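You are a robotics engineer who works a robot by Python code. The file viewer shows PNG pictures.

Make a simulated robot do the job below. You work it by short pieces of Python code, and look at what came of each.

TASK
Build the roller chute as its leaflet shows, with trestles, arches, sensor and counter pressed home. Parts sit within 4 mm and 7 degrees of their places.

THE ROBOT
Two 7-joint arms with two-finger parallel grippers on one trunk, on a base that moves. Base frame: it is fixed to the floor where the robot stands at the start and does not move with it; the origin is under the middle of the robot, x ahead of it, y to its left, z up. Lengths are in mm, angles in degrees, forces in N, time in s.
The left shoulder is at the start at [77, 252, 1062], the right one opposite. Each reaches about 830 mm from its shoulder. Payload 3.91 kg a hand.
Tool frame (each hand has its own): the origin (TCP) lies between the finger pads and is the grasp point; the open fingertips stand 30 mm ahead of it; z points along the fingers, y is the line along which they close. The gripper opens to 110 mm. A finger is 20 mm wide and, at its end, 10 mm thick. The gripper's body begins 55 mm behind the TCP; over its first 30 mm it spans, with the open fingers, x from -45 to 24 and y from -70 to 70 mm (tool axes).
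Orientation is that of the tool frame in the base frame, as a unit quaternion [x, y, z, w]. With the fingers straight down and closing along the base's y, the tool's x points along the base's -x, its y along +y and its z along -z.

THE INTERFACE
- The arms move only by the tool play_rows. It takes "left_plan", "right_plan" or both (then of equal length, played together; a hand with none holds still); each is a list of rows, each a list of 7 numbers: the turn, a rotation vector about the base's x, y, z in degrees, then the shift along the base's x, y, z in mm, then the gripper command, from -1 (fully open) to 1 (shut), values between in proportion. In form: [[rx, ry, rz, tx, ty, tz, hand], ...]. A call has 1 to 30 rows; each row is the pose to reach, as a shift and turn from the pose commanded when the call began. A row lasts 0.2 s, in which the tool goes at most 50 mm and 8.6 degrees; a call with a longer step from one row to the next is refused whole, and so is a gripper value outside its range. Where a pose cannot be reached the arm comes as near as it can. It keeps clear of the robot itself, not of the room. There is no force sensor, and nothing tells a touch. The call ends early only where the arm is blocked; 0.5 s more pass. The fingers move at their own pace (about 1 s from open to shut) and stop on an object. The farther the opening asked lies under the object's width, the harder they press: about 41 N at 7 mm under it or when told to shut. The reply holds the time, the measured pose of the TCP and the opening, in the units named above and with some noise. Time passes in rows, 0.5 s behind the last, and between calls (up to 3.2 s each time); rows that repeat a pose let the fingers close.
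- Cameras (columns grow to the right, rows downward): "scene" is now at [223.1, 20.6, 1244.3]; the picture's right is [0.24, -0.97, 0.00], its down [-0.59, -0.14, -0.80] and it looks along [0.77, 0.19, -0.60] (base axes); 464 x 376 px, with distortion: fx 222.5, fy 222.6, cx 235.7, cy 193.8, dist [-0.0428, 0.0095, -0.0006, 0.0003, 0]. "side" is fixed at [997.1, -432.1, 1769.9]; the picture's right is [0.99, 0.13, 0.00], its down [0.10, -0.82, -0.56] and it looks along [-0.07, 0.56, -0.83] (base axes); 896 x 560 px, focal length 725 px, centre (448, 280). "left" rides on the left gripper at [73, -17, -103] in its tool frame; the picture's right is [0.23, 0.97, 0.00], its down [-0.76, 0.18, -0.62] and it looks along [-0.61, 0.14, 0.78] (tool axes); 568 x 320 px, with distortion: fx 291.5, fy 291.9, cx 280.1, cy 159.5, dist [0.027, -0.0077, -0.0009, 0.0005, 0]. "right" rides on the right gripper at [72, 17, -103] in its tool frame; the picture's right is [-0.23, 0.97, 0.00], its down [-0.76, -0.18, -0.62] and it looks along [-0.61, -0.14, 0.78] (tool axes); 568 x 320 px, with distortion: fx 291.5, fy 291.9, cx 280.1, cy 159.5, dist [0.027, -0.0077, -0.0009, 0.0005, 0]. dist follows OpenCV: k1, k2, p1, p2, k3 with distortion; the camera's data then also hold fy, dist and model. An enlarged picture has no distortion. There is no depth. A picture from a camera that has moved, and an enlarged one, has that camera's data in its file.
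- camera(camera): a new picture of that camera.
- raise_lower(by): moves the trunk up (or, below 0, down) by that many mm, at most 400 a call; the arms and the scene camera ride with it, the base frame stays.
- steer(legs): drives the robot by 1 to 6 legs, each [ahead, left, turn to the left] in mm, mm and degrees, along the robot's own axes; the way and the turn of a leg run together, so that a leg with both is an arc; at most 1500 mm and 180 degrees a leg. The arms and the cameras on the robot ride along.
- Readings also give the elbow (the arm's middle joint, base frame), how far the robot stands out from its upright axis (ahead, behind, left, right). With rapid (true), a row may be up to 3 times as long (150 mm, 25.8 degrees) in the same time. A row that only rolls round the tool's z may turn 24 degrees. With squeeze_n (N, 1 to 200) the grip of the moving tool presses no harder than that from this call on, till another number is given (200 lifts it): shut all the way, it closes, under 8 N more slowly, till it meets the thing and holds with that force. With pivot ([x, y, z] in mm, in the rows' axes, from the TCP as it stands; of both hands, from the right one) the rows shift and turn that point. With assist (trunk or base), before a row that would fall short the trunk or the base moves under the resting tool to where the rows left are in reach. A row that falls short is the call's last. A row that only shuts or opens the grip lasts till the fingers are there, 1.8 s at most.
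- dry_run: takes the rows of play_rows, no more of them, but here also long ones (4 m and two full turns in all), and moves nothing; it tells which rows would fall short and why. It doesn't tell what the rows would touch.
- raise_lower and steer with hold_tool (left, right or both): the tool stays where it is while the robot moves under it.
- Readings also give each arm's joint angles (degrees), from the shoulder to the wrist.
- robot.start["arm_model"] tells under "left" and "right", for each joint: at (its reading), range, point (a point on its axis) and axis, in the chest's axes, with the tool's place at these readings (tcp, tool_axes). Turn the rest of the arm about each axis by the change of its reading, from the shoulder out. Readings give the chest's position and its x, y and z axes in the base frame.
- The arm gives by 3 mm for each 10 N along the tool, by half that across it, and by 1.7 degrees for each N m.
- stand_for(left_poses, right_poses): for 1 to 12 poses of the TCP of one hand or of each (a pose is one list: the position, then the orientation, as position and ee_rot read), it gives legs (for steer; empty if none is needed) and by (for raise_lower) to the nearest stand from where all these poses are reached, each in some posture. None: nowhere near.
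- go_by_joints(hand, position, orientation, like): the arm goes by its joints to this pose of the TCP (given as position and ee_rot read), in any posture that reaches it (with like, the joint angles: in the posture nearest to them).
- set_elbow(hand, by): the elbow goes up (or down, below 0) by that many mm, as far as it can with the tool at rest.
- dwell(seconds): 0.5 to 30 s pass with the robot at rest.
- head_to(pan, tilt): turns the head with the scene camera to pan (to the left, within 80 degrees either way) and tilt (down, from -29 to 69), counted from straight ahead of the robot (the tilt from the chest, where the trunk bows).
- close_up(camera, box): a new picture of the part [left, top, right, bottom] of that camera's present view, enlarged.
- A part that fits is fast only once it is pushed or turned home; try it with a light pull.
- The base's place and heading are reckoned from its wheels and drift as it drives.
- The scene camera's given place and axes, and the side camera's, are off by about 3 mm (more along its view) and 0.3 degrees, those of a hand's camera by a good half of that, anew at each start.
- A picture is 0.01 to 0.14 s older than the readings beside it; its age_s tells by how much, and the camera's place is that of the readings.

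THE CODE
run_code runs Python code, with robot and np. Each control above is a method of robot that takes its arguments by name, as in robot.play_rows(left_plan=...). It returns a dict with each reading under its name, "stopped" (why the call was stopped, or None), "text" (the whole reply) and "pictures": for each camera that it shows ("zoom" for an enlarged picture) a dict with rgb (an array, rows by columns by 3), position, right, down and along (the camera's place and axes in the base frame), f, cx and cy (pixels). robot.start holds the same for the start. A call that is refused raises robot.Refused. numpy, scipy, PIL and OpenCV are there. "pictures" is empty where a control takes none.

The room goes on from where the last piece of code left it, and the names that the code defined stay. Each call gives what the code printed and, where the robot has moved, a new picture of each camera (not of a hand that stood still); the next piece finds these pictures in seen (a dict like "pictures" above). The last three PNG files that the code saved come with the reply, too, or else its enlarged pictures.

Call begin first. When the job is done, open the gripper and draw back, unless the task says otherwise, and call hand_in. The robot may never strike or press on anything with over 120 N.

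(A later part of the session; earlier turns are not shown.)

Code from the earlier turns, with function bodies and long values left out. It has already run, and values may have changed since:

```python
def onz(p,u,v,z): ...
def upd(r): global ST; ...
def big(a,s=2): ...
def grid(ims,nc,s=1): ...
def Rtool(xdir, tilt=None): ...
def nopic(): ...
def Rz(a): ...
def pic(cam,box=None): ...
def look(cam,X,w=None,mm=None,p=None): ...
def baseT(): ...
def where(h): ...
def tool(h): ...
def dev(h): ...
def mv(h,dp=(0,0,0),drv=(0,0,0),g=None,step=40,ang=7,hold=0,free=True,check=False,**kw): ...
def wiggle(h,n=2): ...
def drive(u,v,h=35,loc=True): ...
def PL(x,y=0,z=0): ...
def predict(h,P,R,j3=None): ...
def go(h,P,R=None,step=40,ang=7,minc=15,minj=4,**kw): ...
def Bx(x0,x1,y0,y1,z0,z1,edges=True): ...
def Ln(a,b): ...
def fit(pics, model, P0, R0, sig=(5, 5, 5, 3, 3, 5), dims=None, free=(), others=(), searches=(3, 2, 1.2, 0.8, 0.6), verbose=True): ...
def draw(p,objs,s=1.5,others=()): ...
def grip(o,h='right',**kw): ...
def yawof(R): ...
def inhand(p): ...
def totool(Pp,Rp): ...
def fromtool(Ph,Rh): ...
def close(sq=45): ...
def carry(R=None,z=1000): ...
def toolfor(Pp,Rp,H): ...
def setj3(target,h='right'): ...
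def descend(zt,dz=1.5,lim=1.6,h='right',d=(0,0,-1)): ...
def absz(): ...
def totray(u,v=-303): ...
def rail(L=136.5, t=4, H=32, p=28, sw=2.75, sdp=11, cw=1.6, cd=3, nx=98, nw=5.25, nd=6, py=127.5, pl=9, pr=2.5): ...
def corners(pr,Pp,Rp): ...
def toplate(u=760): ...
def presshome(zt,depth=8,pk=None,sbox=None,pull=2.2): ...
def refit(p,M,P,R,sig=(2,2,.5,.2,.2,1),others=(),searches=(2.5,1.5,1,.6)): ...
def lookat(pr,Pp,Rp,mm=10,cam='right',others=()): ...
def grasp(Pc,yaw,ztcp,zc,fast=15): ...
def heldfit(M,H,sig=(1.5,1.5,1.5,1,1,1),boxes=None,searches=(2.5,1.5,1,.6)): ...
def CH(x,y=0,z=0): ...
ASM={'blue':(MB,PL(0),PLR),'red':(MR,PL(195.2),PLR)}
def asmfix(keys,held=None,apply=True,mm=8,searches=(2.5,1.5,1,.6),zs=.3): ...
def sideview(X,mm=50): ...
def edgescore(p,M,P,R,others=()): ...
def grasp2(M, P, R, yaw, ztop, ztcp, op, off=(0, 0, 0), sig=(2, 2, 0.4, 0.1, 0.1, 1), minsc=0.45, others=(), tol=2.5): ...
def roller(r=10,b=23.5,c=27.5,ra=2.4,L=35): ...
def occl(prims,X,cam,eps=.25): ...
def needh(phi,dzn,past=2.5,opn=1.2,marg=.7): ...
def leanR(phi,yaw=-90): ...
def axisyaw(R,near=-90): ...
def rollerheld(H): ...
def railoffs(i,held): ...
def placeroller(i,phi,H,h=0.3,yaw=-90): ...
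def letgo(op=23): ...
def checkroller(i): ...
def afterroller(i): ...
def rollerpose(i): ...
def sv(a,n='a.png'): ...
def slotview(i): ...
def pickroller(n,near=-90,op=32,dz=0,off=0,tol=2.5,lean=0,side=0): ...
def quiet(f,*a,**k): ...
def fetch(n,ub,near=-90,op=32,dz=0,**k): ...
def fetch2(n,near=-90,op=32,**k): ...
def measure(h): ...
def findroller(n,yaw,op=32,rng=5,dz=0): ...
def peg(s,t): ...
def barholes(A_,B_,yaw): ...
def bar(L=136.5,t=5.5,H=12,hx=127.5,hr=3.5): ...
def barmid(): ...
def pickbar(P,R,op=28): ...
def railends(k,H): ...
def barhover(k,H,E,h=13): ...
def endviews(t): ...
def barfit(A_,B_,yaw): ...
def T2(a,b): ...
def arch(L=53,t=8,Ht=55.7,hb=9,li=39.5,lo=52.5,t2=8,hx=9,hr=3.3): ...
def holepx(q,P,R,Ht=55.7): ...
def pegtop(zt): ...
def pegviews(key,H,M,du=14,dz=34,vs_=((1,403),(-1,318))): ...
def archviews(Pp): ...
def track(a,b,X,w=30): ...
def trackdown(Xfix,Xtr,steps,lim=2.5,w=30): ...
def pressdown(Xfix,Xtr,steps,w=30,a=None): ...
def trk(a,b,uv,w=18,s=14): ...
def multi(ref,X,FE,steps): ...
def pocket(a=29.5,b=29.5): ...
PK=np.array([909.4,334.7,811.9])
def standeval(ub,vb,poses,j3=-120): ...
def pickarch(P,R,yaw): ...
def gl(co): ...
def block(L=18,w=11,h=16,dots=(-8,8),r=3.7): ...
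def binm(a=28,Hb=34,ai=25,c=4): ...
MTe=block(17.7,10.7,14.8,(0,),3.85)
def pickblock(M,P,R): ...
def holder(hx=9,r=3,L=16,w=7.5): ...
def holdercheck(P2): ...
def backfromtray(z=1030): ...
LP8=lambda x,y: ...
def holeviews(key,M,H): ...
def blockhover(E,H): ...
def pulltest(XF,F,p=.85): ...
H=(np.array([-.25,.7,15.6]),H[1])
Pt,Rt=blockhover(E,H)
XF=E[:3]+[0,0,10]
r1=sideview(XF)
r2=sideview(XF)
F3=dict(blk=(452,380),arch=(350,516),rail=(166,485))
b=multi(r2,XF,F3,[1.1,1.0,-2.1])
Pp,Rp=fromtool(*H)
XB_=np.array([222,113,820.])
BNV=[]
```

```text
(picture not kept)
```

```python
b1,b2=BNV
for q,pts in((b1,[(147,140),(188,280),(230,298),(385,268),(405,235),(390,75)]),(b2,[(718-568,120),(763-568,268),(800-568,289),(960-568,257),(982-568,220),(968-568,55)])):
    X=np.array([onz(q,*uv,834.5) for uv in pts]);print(((X-[222,113,0])@Rz(9.3))[:,:2].round(1).tolist())
def binm(a=28,Hb=31,ai=24.8,c=5):
    o=[Bx(-a,a,-a,a,0,Hb-.01,edges=False)]
    for s in(1,-1):
        o+=[Ln((-a+c,s*a,Hb),(a-c,s*a,Hb)),Ln((s*a,-a+c,Hb),(s*a,a-c,Hb)),Ln((-a+c,s*a,1),(a-c,s*a,1)),Ln((s*a,-a+c,1),(s*a,a-c,1))]
    return o
X=np.array([onz(b2,*uv,834.5) for uv in [(718-568,120),(763-568,268),(800-568,289),(960-568,257),(982-568,220),(968-568,55)]]);L_=(X-[222,113,0])@Rz(9.3)
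cy=(L_[:2,1].mean()+L_[4:,1].mean())/2;a_=(L_[:2,1].mean()-L_[4:,1].mean())/2;cx=L_[2:4,0].mean()+a_;P=np.array([222,113,803.5])+Rz(9.3)@[cx,cy,0];print(P,a_)
PBn,RBn,DBn=fit(BNV,binm,P,Rz(9.3),sig=(1,1,.3,.05,.05,1),dims=dict(a=a_,Hb=31),free=['a','Hb'],searches=(1.2,1,.8,.6));print(PBn,yawof(RBn))
sv(grid([draw(q,[(binm(**DBn),PBn,RBn)],1) for q in BNV],2),'a.png')
```

```text
[[29.4, -17.9], [30.2, 20.4], [20.9, 28.3], [-19.9, 28.7], [-25.9, 20.3], [-26.5, -19.7]]
[[22.1, 27.5], [-17.4, 27.4], [-25.7, 19.6], [-25.8, -22.0], [-16.7, -28.4], [23.2, -29.0]]
[224.43 112.8  803.5 ] 28.079921459478943
fit dx [-0.06  0.83 -0.35 -0.01 -0.02 -0.38] n 212 of 225 med 0.07 sd [0.06 0.06 0.22 0.05 0.05 0.13] {'a': 28.17, 'Hb': 30.87}
[224.24 113.61 803.15] 8.921532808043423
at 2699 s; pictures: a.png
```

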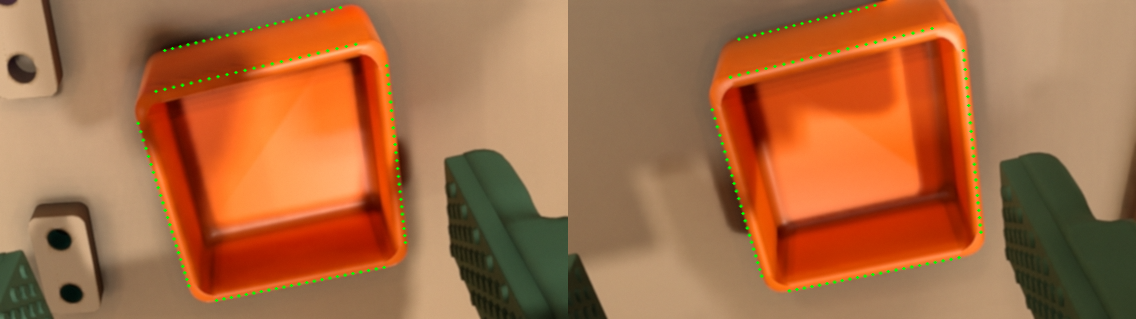

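```python
MBn=binm(28.1,31);PBn[2]=803.4
Pn,Rn=grasp2(MBn,PBn,RBn,8.9,835,850,72,sig=(2,2,.2,.05,.05,.6))
p=lookat(MBn,Pn,Rn,4);P2,R2=refit(p,MBn,Pn,Rn,sig=(2,2,.2,.05,.05,.6),searches=(1.5,1.2,.8,.6));H=totool(P2,R2);print(H[0],dev('right'))
close(15);close(28);H=(np.array([H[0][0],.7,H[0][2]]),H[1])
mv('right',[0,0,8],step=3);mv('right',[0,0,70],step=20)
H,ph=heldfit(MBn,H,sig=(1.5,1,.5,.5,.5,.8),searches=(1.5,1.2,.8,.6))
sv(grid([draw(p,[(MBn,P2,R2)],1)]+[draw(q,[(MBn,*H)],1) for q in ph],2),'a.png');where('right');nopic()
```

```text
fit dx [ 0.4  -0.66  0.17  0.   -0.03  0.04] n 115 of 115 med 0.13 sd [0.09 0.07 0.15 0.05 0.05 0.18] {}
[224.73 113.02 803.57] yaw 8.96
hover check shift [ 0.49 -0.59  0.17] score 1.00
4.7:(0.0 1.5 0.1|0.0 0.1) 2.3:(-0.5 0.6 -0.2|0.1 0.1) 0.0:(0.5 0.8 -1.0|0.1 0.1)
4.0:(-0.7 0.7 -0.8|0.1 0.0) 0.0:(0.2 -0.0 0.6|0.1 0.0)
fit dx [ 0.07 -0.29 -0.05 -0.   -0.03  0.07] n 115 of 115 med 0.09 sd [0.08 0.07 0.14 0.05 0.05 0.19] {}
[224.85 112.75 803.52] yaw 9.03
[ 0.08  0.97 46.48] (array([ 0.18, -0.02,  0.59]), array([ 0.07,  0.05, -0.05]))
closed: opening 56.2 dev [-0.53  0.07  0.63] [ 0.04  0.05 -0.07]
closed: opening 55.9 dev [-0.53  0.07  0.63] [ 0.04  0.05 -0.07]
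held before [ 0.08  0.7  46.48]
fit dx [ 1.31 -0.   -0.13  0.15 -2.32 -0.3 ] n 98 of 99 med 0.10 sd [0.16 0.18 0.22 0.36 0.19 0.21] {}
held [ 1.4  0.7 46.6] [[0.9991, 0.0034, -0.0417], [0.0034, -1.0, 0.002], [-0.0417, -0.0021, -0.9991]]
right [224.77 113.32 927.79] ypr [8.9, 0.11, 0.06] open 55.9 q [96, 55, -115, 90, 90, -65, -29] elb [ 476.  -13. 1248.] clr 211
at 2717 s; pictures: scene, right, side, a.png, n.png
```

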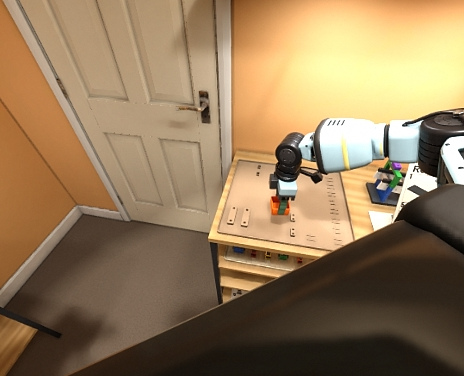

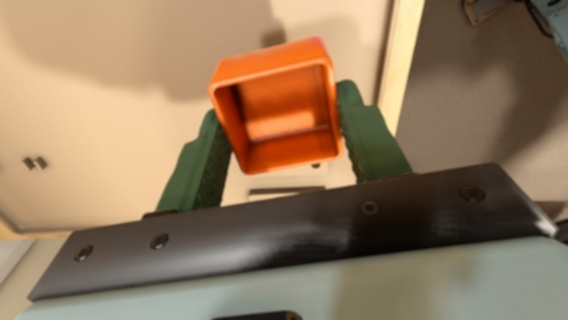

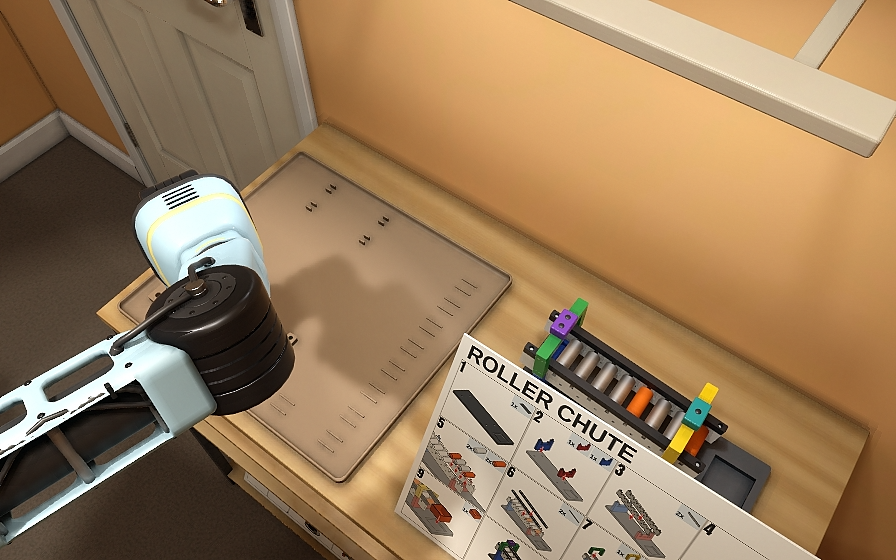

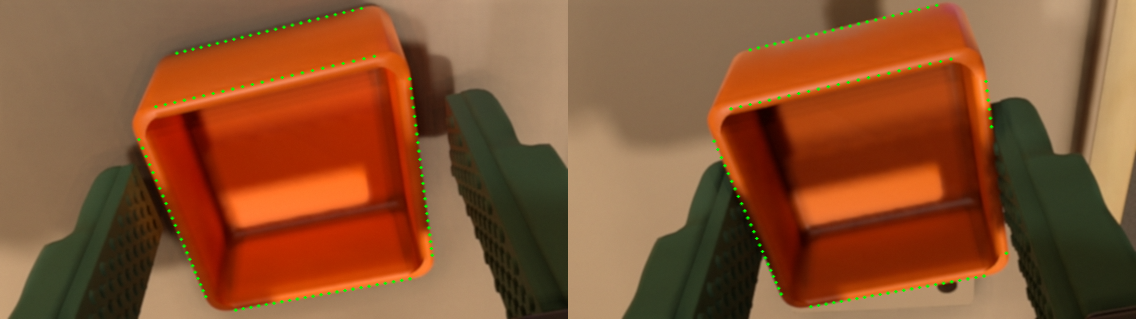

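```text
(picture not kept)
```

```python
MBo=[Bx(-28.1,28.1,-28.1,28.1,0,30.99,edges=False),Ln((28.1,-23,1),(28.1,23,1)),Ln((-28.1,-23,31),(-28.1,23,31))]+[Ln((-23,s*28.1,31),(23,s*28.1,31)) for s in(1,-1)]
H0=(np.array([.08,.8,46.48]),Rtool(0).T@np.eye(3))
for q in(inhand(p),ph[0]):
    Hq=fit([q],MBo,*H0,sig=(1.5,1,.3,.3,1.5,.8),searches=(1.2,.8,.6))[:2];print(Hq[0],Hq[1].round(4).tolist())
H=fit(ph,MBo,*H0,sig=(1.5,1,.3,.2,.2,.8),searches=(1.2,.8,.6))[:2];print(H[0],H[1].round(4).tolist())
sv(draw(ph[0],[(MBo,*H)],1.5),'a.png')
```

```text
fit dx [ 0.43 -0.14  0.22 -0.01 -1.57  0.11] n 92 of 92 med 0.04 sd [0.2  0.13 0.18 0.26 0.9  0.2 ] {}
[ 0.51  0.94 46.26] [[0.9996, -0.0019, -0.0274], [-0.0019, -1.0, -0.0002], [-0.0274, 0.0003, -0.9996]]
fit dx [ 1.35 -0.   -0.02  0.03 -1.54 -0.21] n 75 of 75 med 0.06 sd [0.19 0.14 0.18 0.26 0.83 0.23] {}
[ 1.43  0.8  46.5 ] [[0.9996, 0.0037, -0.0269], [0.0037, -1.0, 0.0005], [-0.0269, -0.0006, -0.9996]]
fit dx [ 1.09 -0.   -0.1  -0.01 -0.05 -0.04] n 75 of 75 med 0.09 sd [0.12 0.13 0.18 0.19 0.2  0.24] {}
[ 1.17  0.8  46.58] [[1.0, 0.0007, -0.0009], [0.0007, -1.0, -0.0002], [-0.0009, 0.0002, -1.0]]
at 2717 s; pictures: a.png
```

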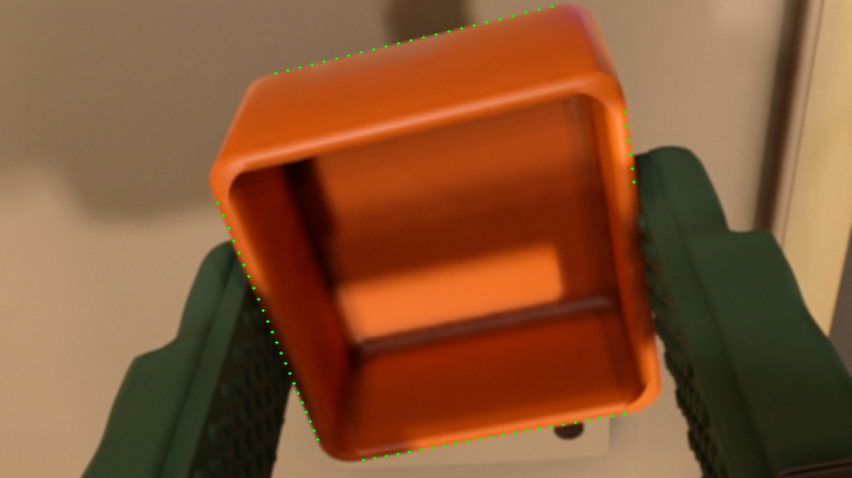

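```python
H=(np.array([1.1,.8,46.55]),Rtool(0).T@Rz(.05))
for ub in(790,820,850,880):
    for j3 in(-115,-130): standeval(ub,-297,[([909,335,850],Rtool(0)),([909,335,1000],Rtool(0))],j3)
P,R=tool('right');go('right',[P[0],P[1],1040]);b=baseT();go('right',[b[0]+15,b[1]+637,1040],Rtool(0));drive(b[0],-303,35,loc=False);go('right',[tool('right')[0][0],337,1040]);where('right')
```

```text
790 -297 e0 c31 h111 jm32 [88, 59, -115, 80, 91, -56, -34] | e0 c111 h71 jm32 [109, 68, -115, 92, 93, -74, -32]
790 -297 e0 c39 h111 jm17 [98, 56, -130, 80, 98, -50, -34] | e0 c118 h71 jm17 [119, 65, -130, 92, 98, -69, -32]
820 -297 e0 c33 h111 jm32 [89, 55, -115, 78, 91, -56, -31] | e0 c114 h71 jm32 [108, 63, -115, 90, 94, -73, -29]
820 -297 e0 c41 h111 jm17 [97, 52, -130, 78, 99, -50, -32] | e0 c121 h71 jm17 [118, 60, -130, 90, 100, -67, -30]
850 -297 e0 c35 h111 jm32 [89, 51, -115, 76, 92, -57, -30] | e0 c116 h71 jm32 [108, 59, -115, 88, 95, -73, -27]
850 -297 e0 c43 h111 jm17 [97, 48, -130, 76, 101, -50, -31] | e0 c123 h71 jm17 [117, 55, -130, 88, 102, -66, -28]
880 -297 e0 c36 h111 jm32 [89, 47, -115, 73, 93, -57, -28] | e0 c117 h71 jm32 [107, 54, -115, 86, 97, -72, -25]
880 -297 e0 c43 h111 jm17 [97, 43, -130, 73, 103, -50, -30] | e0 c125 h71 jm17 [116, 50, -130, 86, 104, -65, -27]
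large innovation [0.85 0.13 4.32]
right [ 195.97  337.71 1044.32] ypr [-0.22, 0.22, 0.22] open 55.9 q [105, 51, -108, 80, 97, -79, -27] elb [ 450.  167. 1286.] clr 126
at 2729 s; pictures: scene, right, left, side
```

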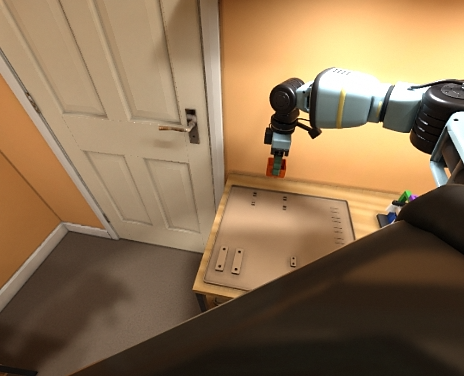

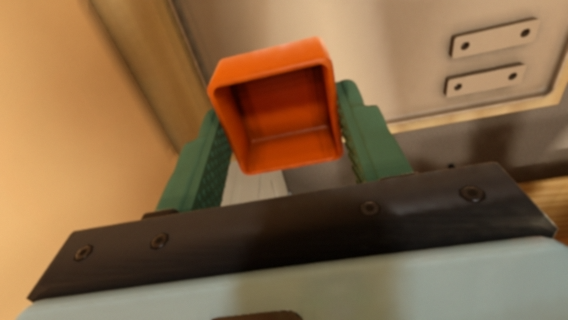

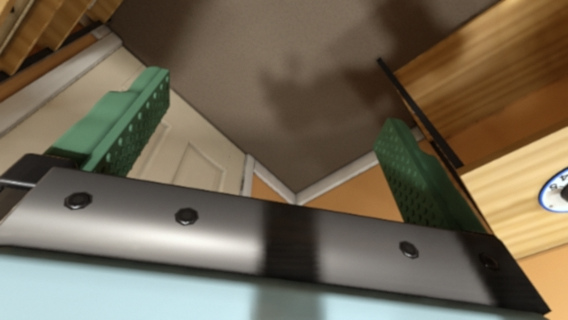

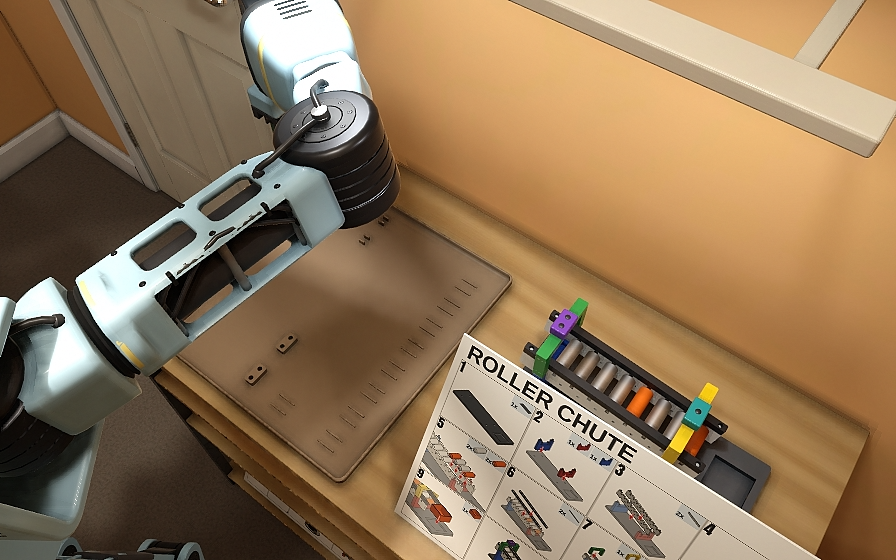

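```python
toplate(810);where('right')
Pt,Rt=toolfor(np.r_[PK[:2],803.0],Rz(-.15),H);print(Pt)
go('right',np.r_[Pt[:2]+[8,0],1030],Rt);go('right',np.r_[Pt[:2]+[8,0],985],Rt,step=20);setj3(-128);go('right',np.r_[Pt[:2]+[8,0],950],Rt,step=15);wiggle('right',2);where('right')
MPK=pocket(29.35,29.35)
def pocketfix():
    oth=[(MBn,*fromtool(*H))];q=look('right',PK+[18,0,0],w=160)
    Pq,Rq,_=fit([q],MPK,PK,Rz(-.15),sig=(2,2,.05,.02,.02,.3),others=oth,searches=(2,1.2,.8,.6));print(Pq,yawof(Rq))
    sv(grid([q['rgb'],draw(q,[(MPK,Pq,Rq)],1,oth)],2),'a.png');return Pq,Rq
Pq,Rq=pocketfix();nopic()
```

```text
loc 131 [3.81, 4.43, 0.02, -0.0, 0.0, 0.88] px 0.08 base [ 811.59 -292.18   35.25]
right [ 822.85  348.97 1044.59] ypr [0.16, 0.24, 0.49] open 55.9 q [105, 51, -108, 80, 97, -79, -28] elb [1080.  183. 1287.] clr 152
[908.3  335.5  849.55]
large innovation [-0.78 -0.3   4.71]
right [916.33 336.22 950.16] ypr [0.08, -0.17, 0.02] open 55.9 q [104, 61, -123, 87, 96, -64, -32] elb [1137.  165. 1272.] clr 85
fit dx [ 0.36 -0.12  0.    0.   -0.    0.01] n 45 of 49 med 0.06 sd [0.06 0.11 0.05 0.02 0.02 0.18] {}
[909.76 334.58 811.9 ] -0.13639294685825054
at 2756 s; pictures: scene, right, left, side, a.png, n.png
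```

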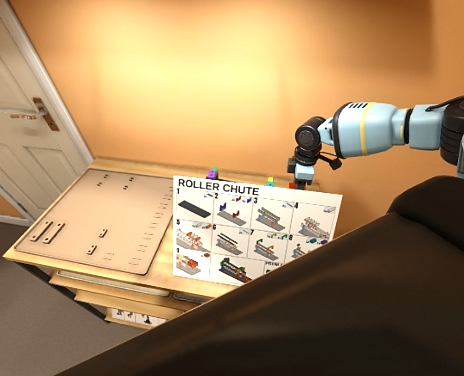

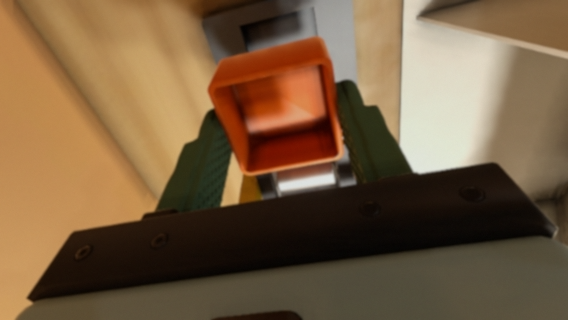

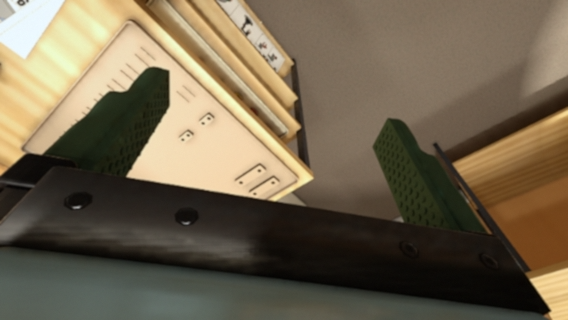

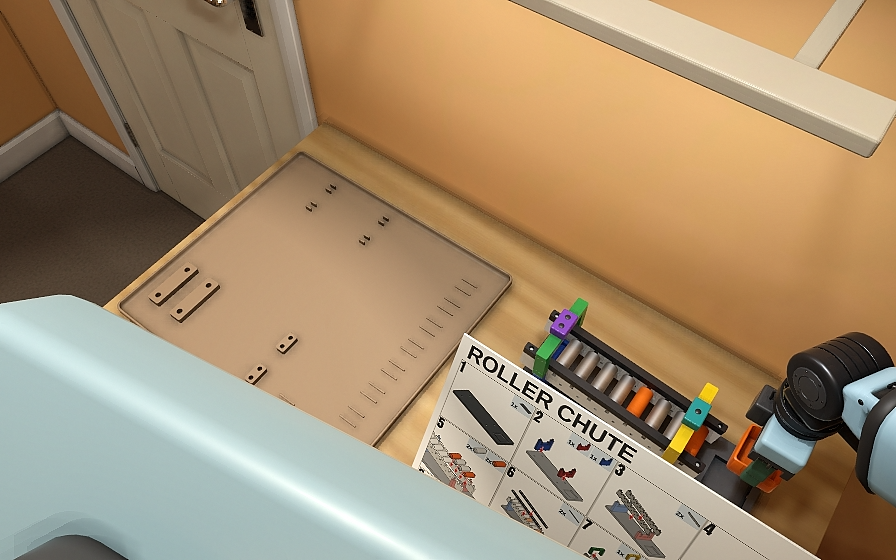

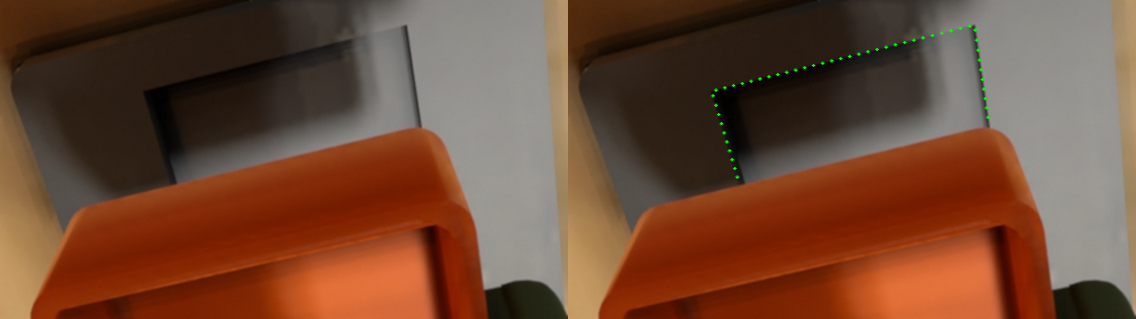

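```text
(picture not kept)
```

```python
Pt,Rt=toolfor(np.r_[Pq[:2],803.0],Rq,H)
go('right',np.r_[Pt[:2]+[6,0],915],Rt,step=12);setj3(-129);go('right',np.r_[Pt[:2]+[3,0],890],Rt,step=8);wiggle('right',1);where('right')
go('right',np.r_[Pt[:2],876],Rt,step=5);wiggle('right',2);where('right')
Pq,Rq=pocketfix();print(fromtool(*H)[0])
sv(sideview(PK+[-20,0,50])['rgb'],'a2.png');nopic()
```

```text
right [911.88 335.56 889.99] ypr [-0.36, 0.19, -0.06] open 55.9 q [96, 57, -123, 81, 96, -57, -32] elb [1116.  172. 1245.] clr 53
right [908.27 335.55 876.16] ypr [-0.09, -0.01, 0.01] open 55.9 q [94, 56, -122, 80, 95, -56, -32] elb [1108.  174. 1237.] clr 47
fit dx [ 1.03 -0.04  0.    0.   -0.   -0.  ] n 37 of 37 med 0.03 sd [0.06 0.17 0.05 0.02 0.02 0.17] {}
[910.43 334.65 811.9 ] -0.1533691372688194
[909.38 334.76 829.61]
at 2770 s; pictures: scene, right, side, a.png, a2.png, n.png
```

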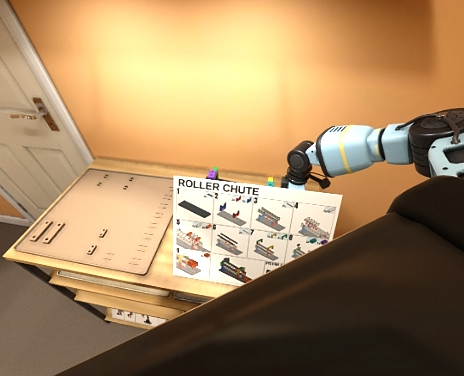

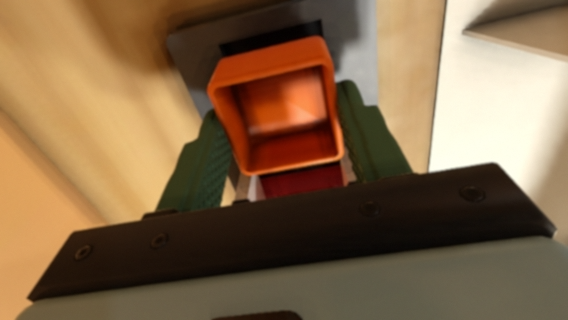

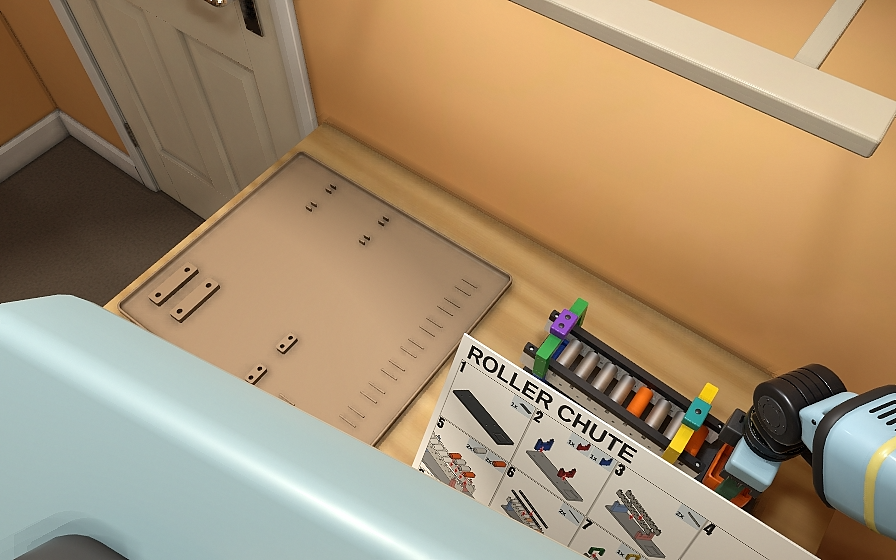

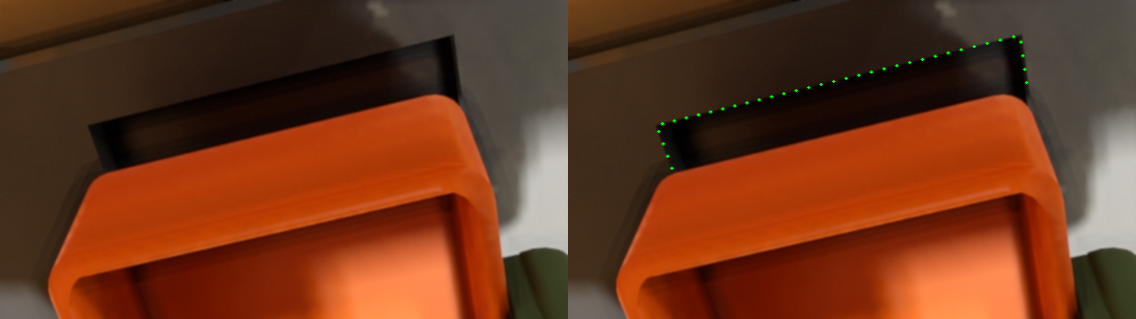

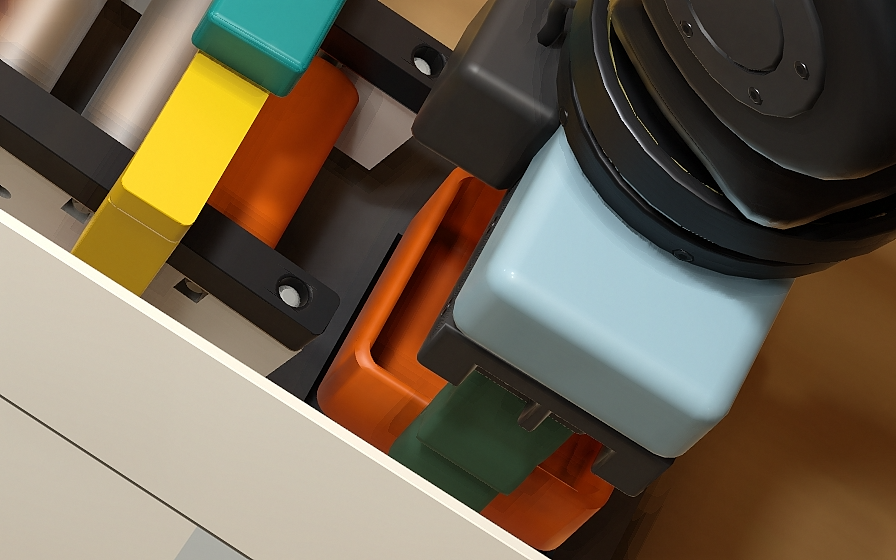

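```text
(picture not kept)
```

```python
mv('right',[.8,-.1,0],free=False);print(predict('right',np.r_[tool('right')[0][:2],847],Rt))
ok=descend(864,3,lim=2.3) and descend(846,1.3,lim=2.3);print(ok,absz(),tool('right')[0]);where('right')
sv(sideview(PK+[-20,0,30])['rgb'],'a2.png');sv(look('right',PK+[18,0,0],w=200)['rgb'],'a.png');nopic()
```

```text
(array([  89.81,   53.56, -122.5 ,   75.81,   96.1 ,  -52.48,  -33.29]), np.float64(34.55485659691783), np.float64(24.499999999999474), np.float64(6.153919141296144e-12))
9.2:(-0.5 1.0 0.1|-0.1 -0.0) 6.2:(-0.3 1.1 -0.2|-0.0 -0.1) 3.2:(0.3 0.3 0.3|-0.0 -0.0) 0.2:(-0.2 0.6 0.1|-0.1 -0.0) 0.0:(-0.1 0.6 0.3|-0.1 -0.0)
16.7:(0.2 -0.1 -0.0|-0.1 -0.0) 15.4:(-0.2 -0.2 -0.4|-0.0 0.0) 14.1:(-0.7 -0.7 -0.6|-0.1 0.0) 12.8:(0.3 -0.7 -0.4|-0.1 0.0) 11.5:(-0.4 -0.1 -0.3|-0.1 -0.1) 10.2:(-0.1 -0.6 -0.4|-0.1 0.0) 8.9:(0.6 -1.2 0.5|-0.0 -0.1) 7.6:(-0.5 -0.5 0.1|0.0 -0.0) 6.3:(0.0 -0.2 0.1|-0.1 0.0) 5.0:(0.9 -0.5 -0.6|0.0 0.0) 3.7:(0.9 -0.5 0.6|-0.0 0.1) 2.4:(0.8 -0.5 1.9|0.0 0.1) 1.1:(0.7 -0.4 3.2|0.0 0.1)
CONTACT [ 0.71 -0.43  3.17] [0.01 0.08 0.01]
False 850.2698940295792 [909.07 335.45 847.1 ]
right [909.07 335.45 847.1 ] ypr [-0.09, -0.01, 0.01] open 55.9 q [90, 54, -122, 76, 96, -53, -33] elb [1100.  173. 1223.] clr 35
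at 2789 s; pictures: scene, right, side, a2.png, a.png, n.png
```

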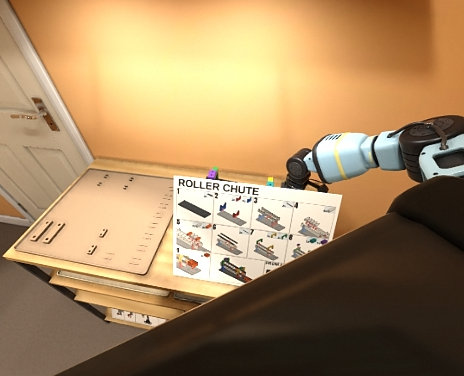

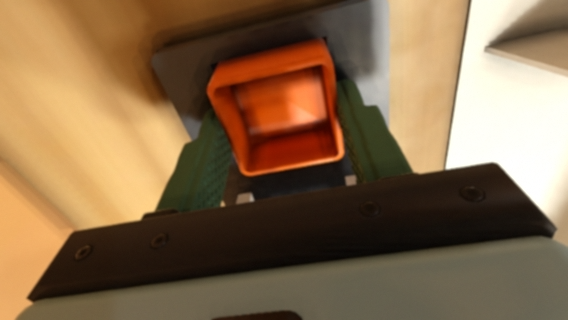

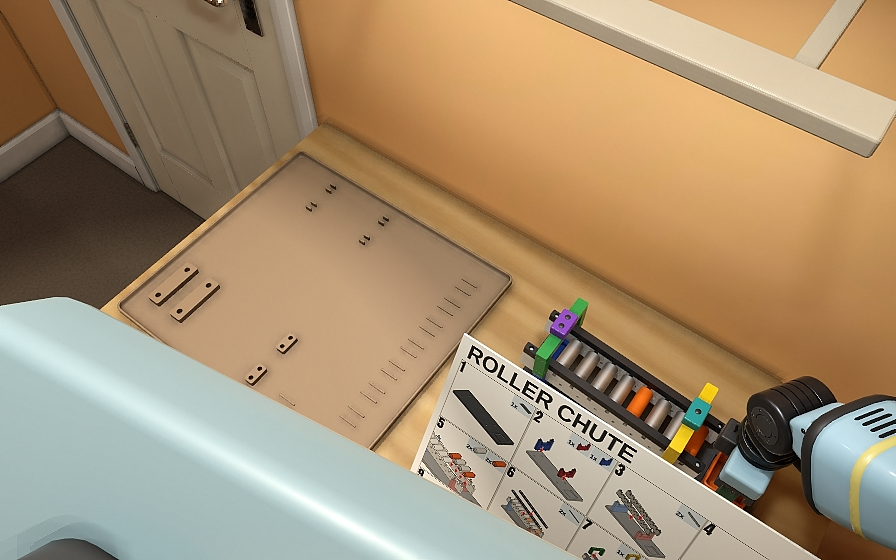

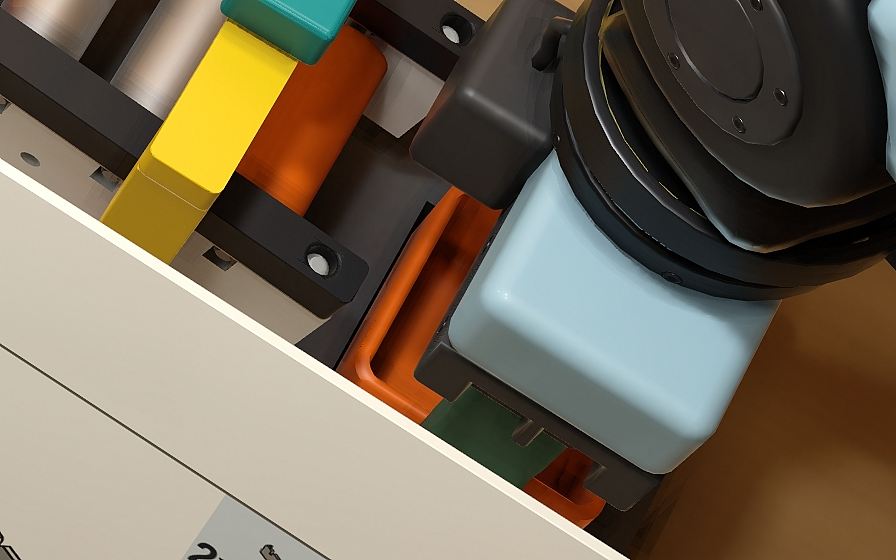

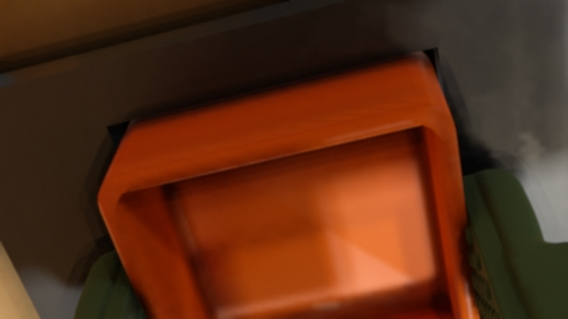

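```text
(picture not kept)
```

```python
mv('right',[0,0,2.6],free=False);grip(72);mv('right',[0,0,24],step=6);go('right',tool('right')[0]+[6,0,60],Rt,step=15);wiggle('right',1)
ASM['bin']=(MBn,np.r_[fromtool(*H)[0][:2]-[6,0],803.7],Rz(-.15))
q=look('right',PK+[0,0,15],w=200);Pb,Rb=refit(q,MBn,ASM['bin'][1],ASM['bin'][2],sig=(2,2,.2,.05,.05,.6));
go('right',[915,340,1040],Rt);where('right')
sv(grid([q['rgb'],draw(q,[(MBn,Pb,Rb),(MPK,Pq,Rq)],1)],2),'a.png');nopic()
```

```text
fit dx [-0.89  0.41  0.11  0.   -0.02 -0.37] n 108 of 115 med 0.12 sd [0.08 0.08 0.17 0.05 0.05 0.17] {}
[909.35 334.61 803.81] yaw -0.52
right [ 914.96  340.06 1040.27] ypr [-0.11, 0.03, -0.03] open 72.0 q [112, 64, -117, 90, 97, -77, -32] elb [1154.  156. 1296.] clr 145
at 2799 s; pictures: scene, right, side, a.png, n.png
```

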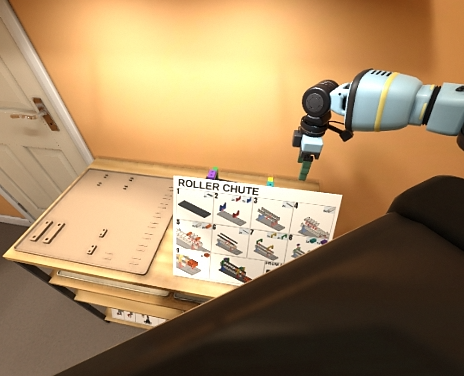

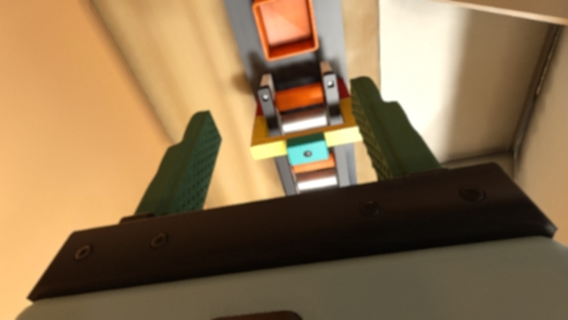

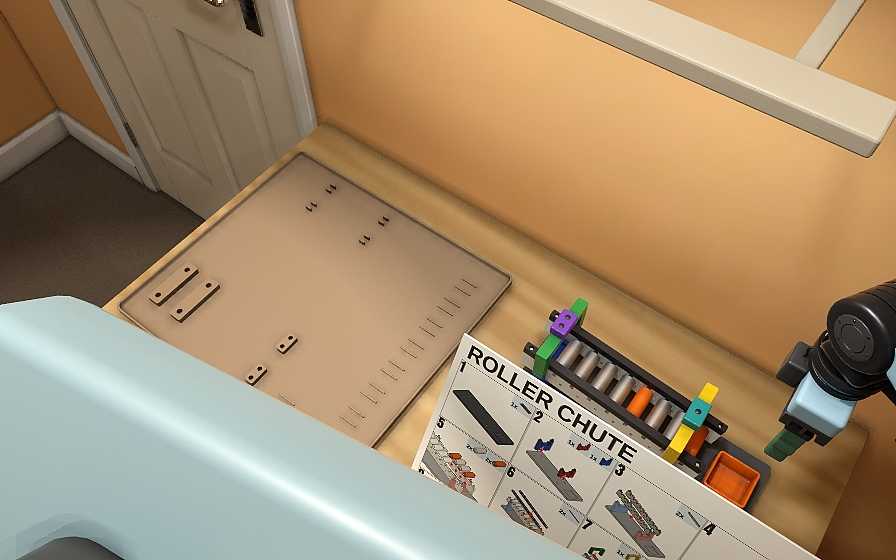

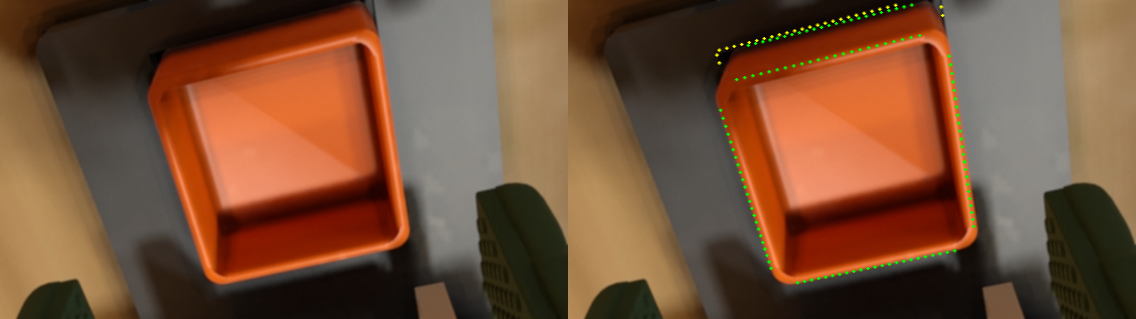

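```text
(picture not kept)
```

```python
a=look('side',PL(40,0,80),w=160);b=look('side',PL(205,0,60),w=160)
sv(a['rgb'],'a.png');sv(b['rgb'],'a2.png')
s_now=pic('side');s0_=robot.start['pictures']['side']['rgb']
sv(grid([s0_,s_now['rgb']],1),'a3.png')
for k,uv in dict(leafTL=(480,350),leaf2=(560,455),trayTR=(500,280),trayL=(135,305),holder=(180,285),plateR=(760,470)).items(): print(k,trk({'rgb':s0_},s_now,uv,w=12,s=6))
```

```text
leafTL [-0.17  0.34]
leaf2 [-0.24  0.35]
trayTR [-0.01  0.12]
trayL [-0.13  0.19]
holder [ 7.71 -3.42]
plateR [8.28 2.46]
at 2799 s; pictures: a.png, a2.png, a3.png
```

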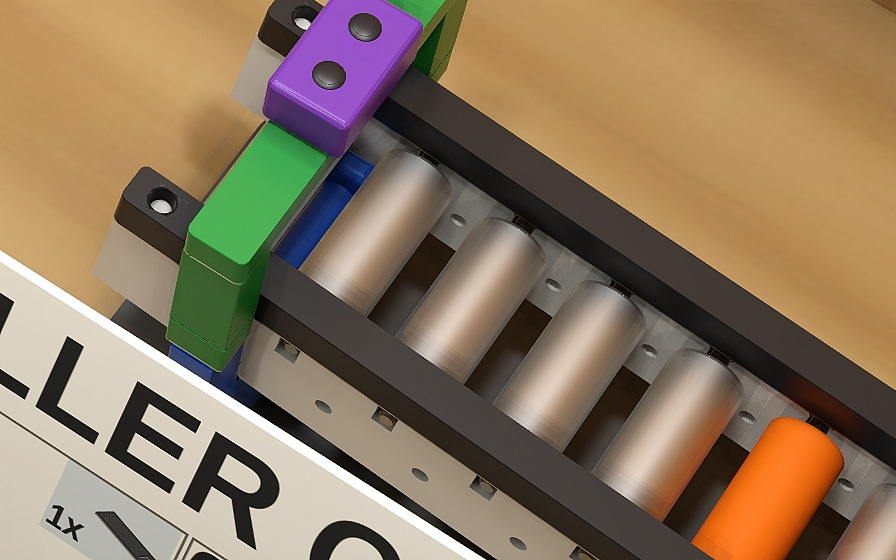

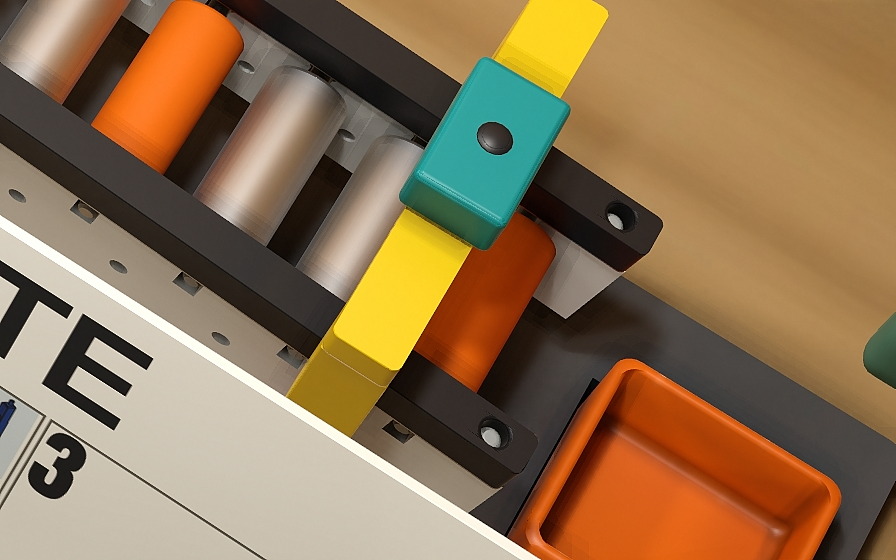

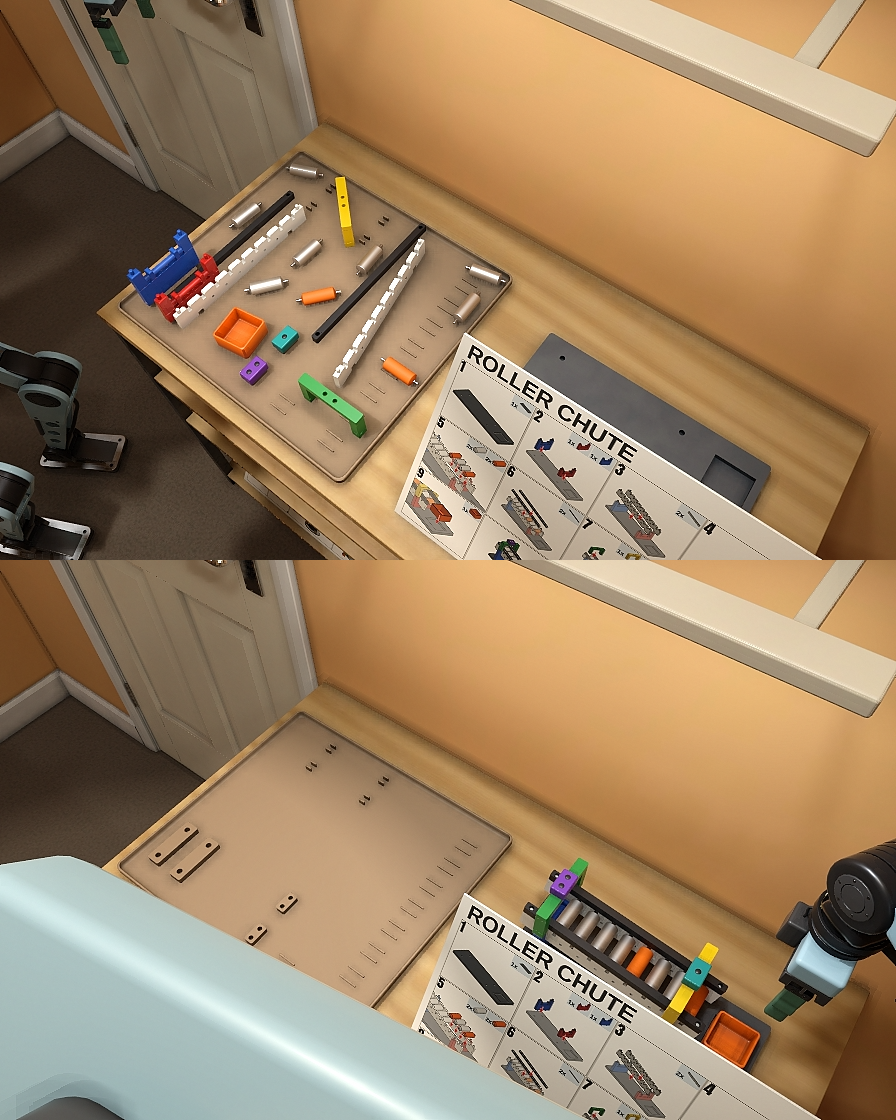

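```python
grip(108);go('right',[800,340,1045],Rtool(0));go('right',[790,335,1045],Rtool(-90));wiggle('right',1)
fin=[look('right',CH(60,0,20),w=330)]
go('right',[700,330,1045],Rtool(-90));wiggle('right',1);fin.append(look('right',CH(-40,0,20),w=330))
go('right',[610,330,1045],Rtool(-90));wiggle('right',1);fin.append(look('right',CH(-100,0,20),w=250))
res={}
for k in ['r%d'%i for i in range(1,10)]:
    M,P,R=ASM[k];q=fin[2] if k=='r1' else (fin[1] if k in('r2','r3','r4','r5') else fin[0])
    oth=[v for kk,v in ASM.items() if kk!=k]
    try:
        Pq,Rq,_=fit([q],M,P,R,sig=(2,2,.1,.05,.05,1),others=oth,searches=(2,1.2,.8),verbose=False);print(k,(Pq-P).round(1),'score %.2f'%edgescore(q,M,Pq,Rq,oth))
    except Exception as e: print(k,e)
sv(grid([big(q['rgb'],1) if False else q['rgb'] for q in fin]+[draw(fin[2],[ASM['r1'],ASM['r2']],1,[ASM['archG'],ASM['pu'],ASM['barN'],ASM['barF']])],2),'a.png');where('right');nopic()
```

```text
r1 [0.1 1.1 0. ] score 0.98
r2 [0.3 1.1 0. ] score 0.93
r3 [ 0.3  0.3 -0. ] score 0.96
r4 [ 0.4  0.9 -0. ] score 0.95
r5 [0.4 0.7 0. ] score 0.97
r6 [-0.5 -0.4  0. ] score 1.00
r7 [-0.3  0.8  0. ] score 0.96
r8 [ 1.2  0.7 -0. ] score 0.92
r9 [-1.  0. -0.] score 1.00
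right [ 609.43  329.88 1045.34] ypr [-89.9, 0.17, -0.04] open 108.0 q [100, 11, -113, 37, 110, -80, 59] elb [ 855.  147. 1276.] clr 137
at 2817 s; pictures: scene, right, side, a.png, n.png
```

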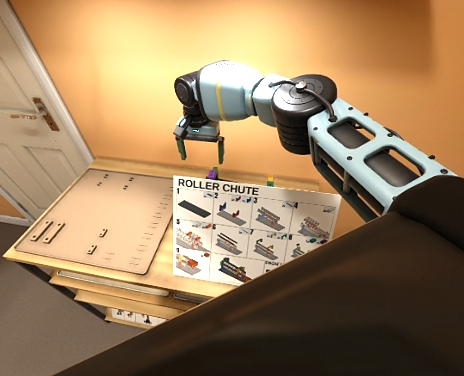

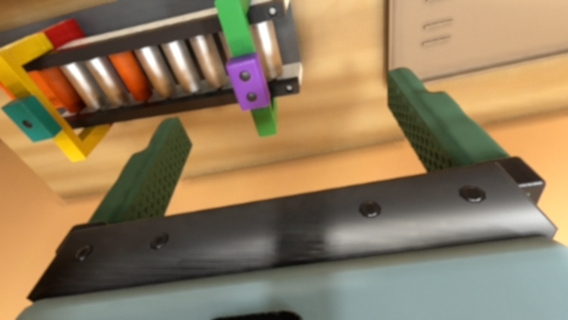

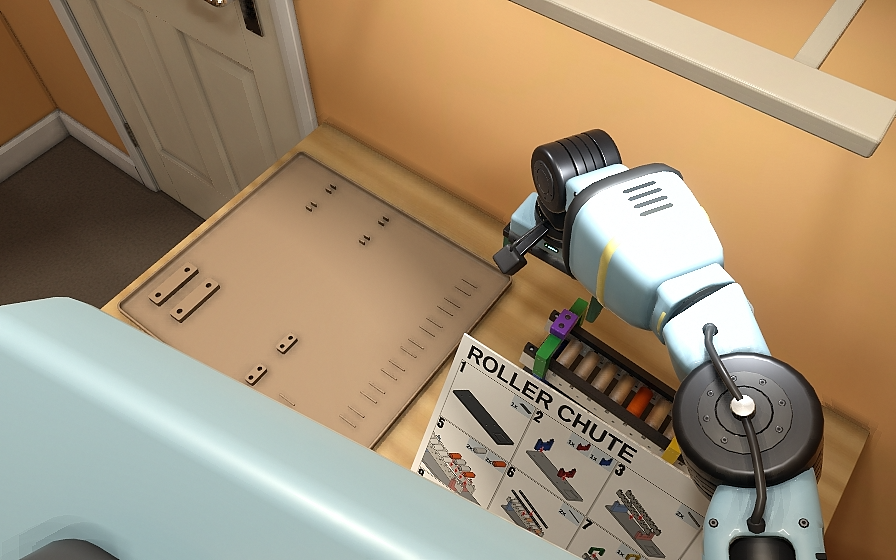

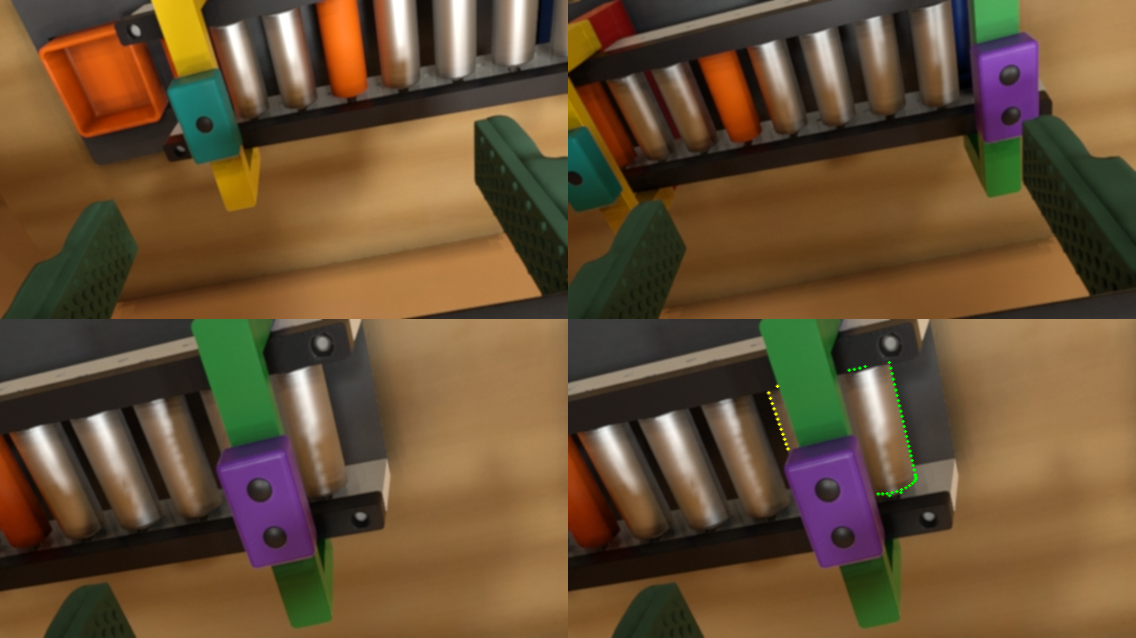

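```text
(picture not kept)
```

```python
b=baseT();go('right',[b[0]+15,338,1050],Rtool(-90));drive(180,-303,35,loc=False);drive(180,-520,35,loc=False);grip(110);where('right');print(baseT(),tool('left')[0])
upd(robot.dwell(seconds=2));sv(look('side',PL(120,0,60),w=300)['rgb'],'a.png')
```

```text
right [ 202.76  115.08 1048.76] ypr [-90.43, -0.07, -0.06] open 108.0 q [115, 51, -121, 84, 103, -75, 64] elb [ 456.  -49. 1319.] clr 184
[ 177.67 -513.43   34.75] [-258.52 -408.68 1229.25]
at 2833 s; pictures: scene, right, left, side, a.png
```

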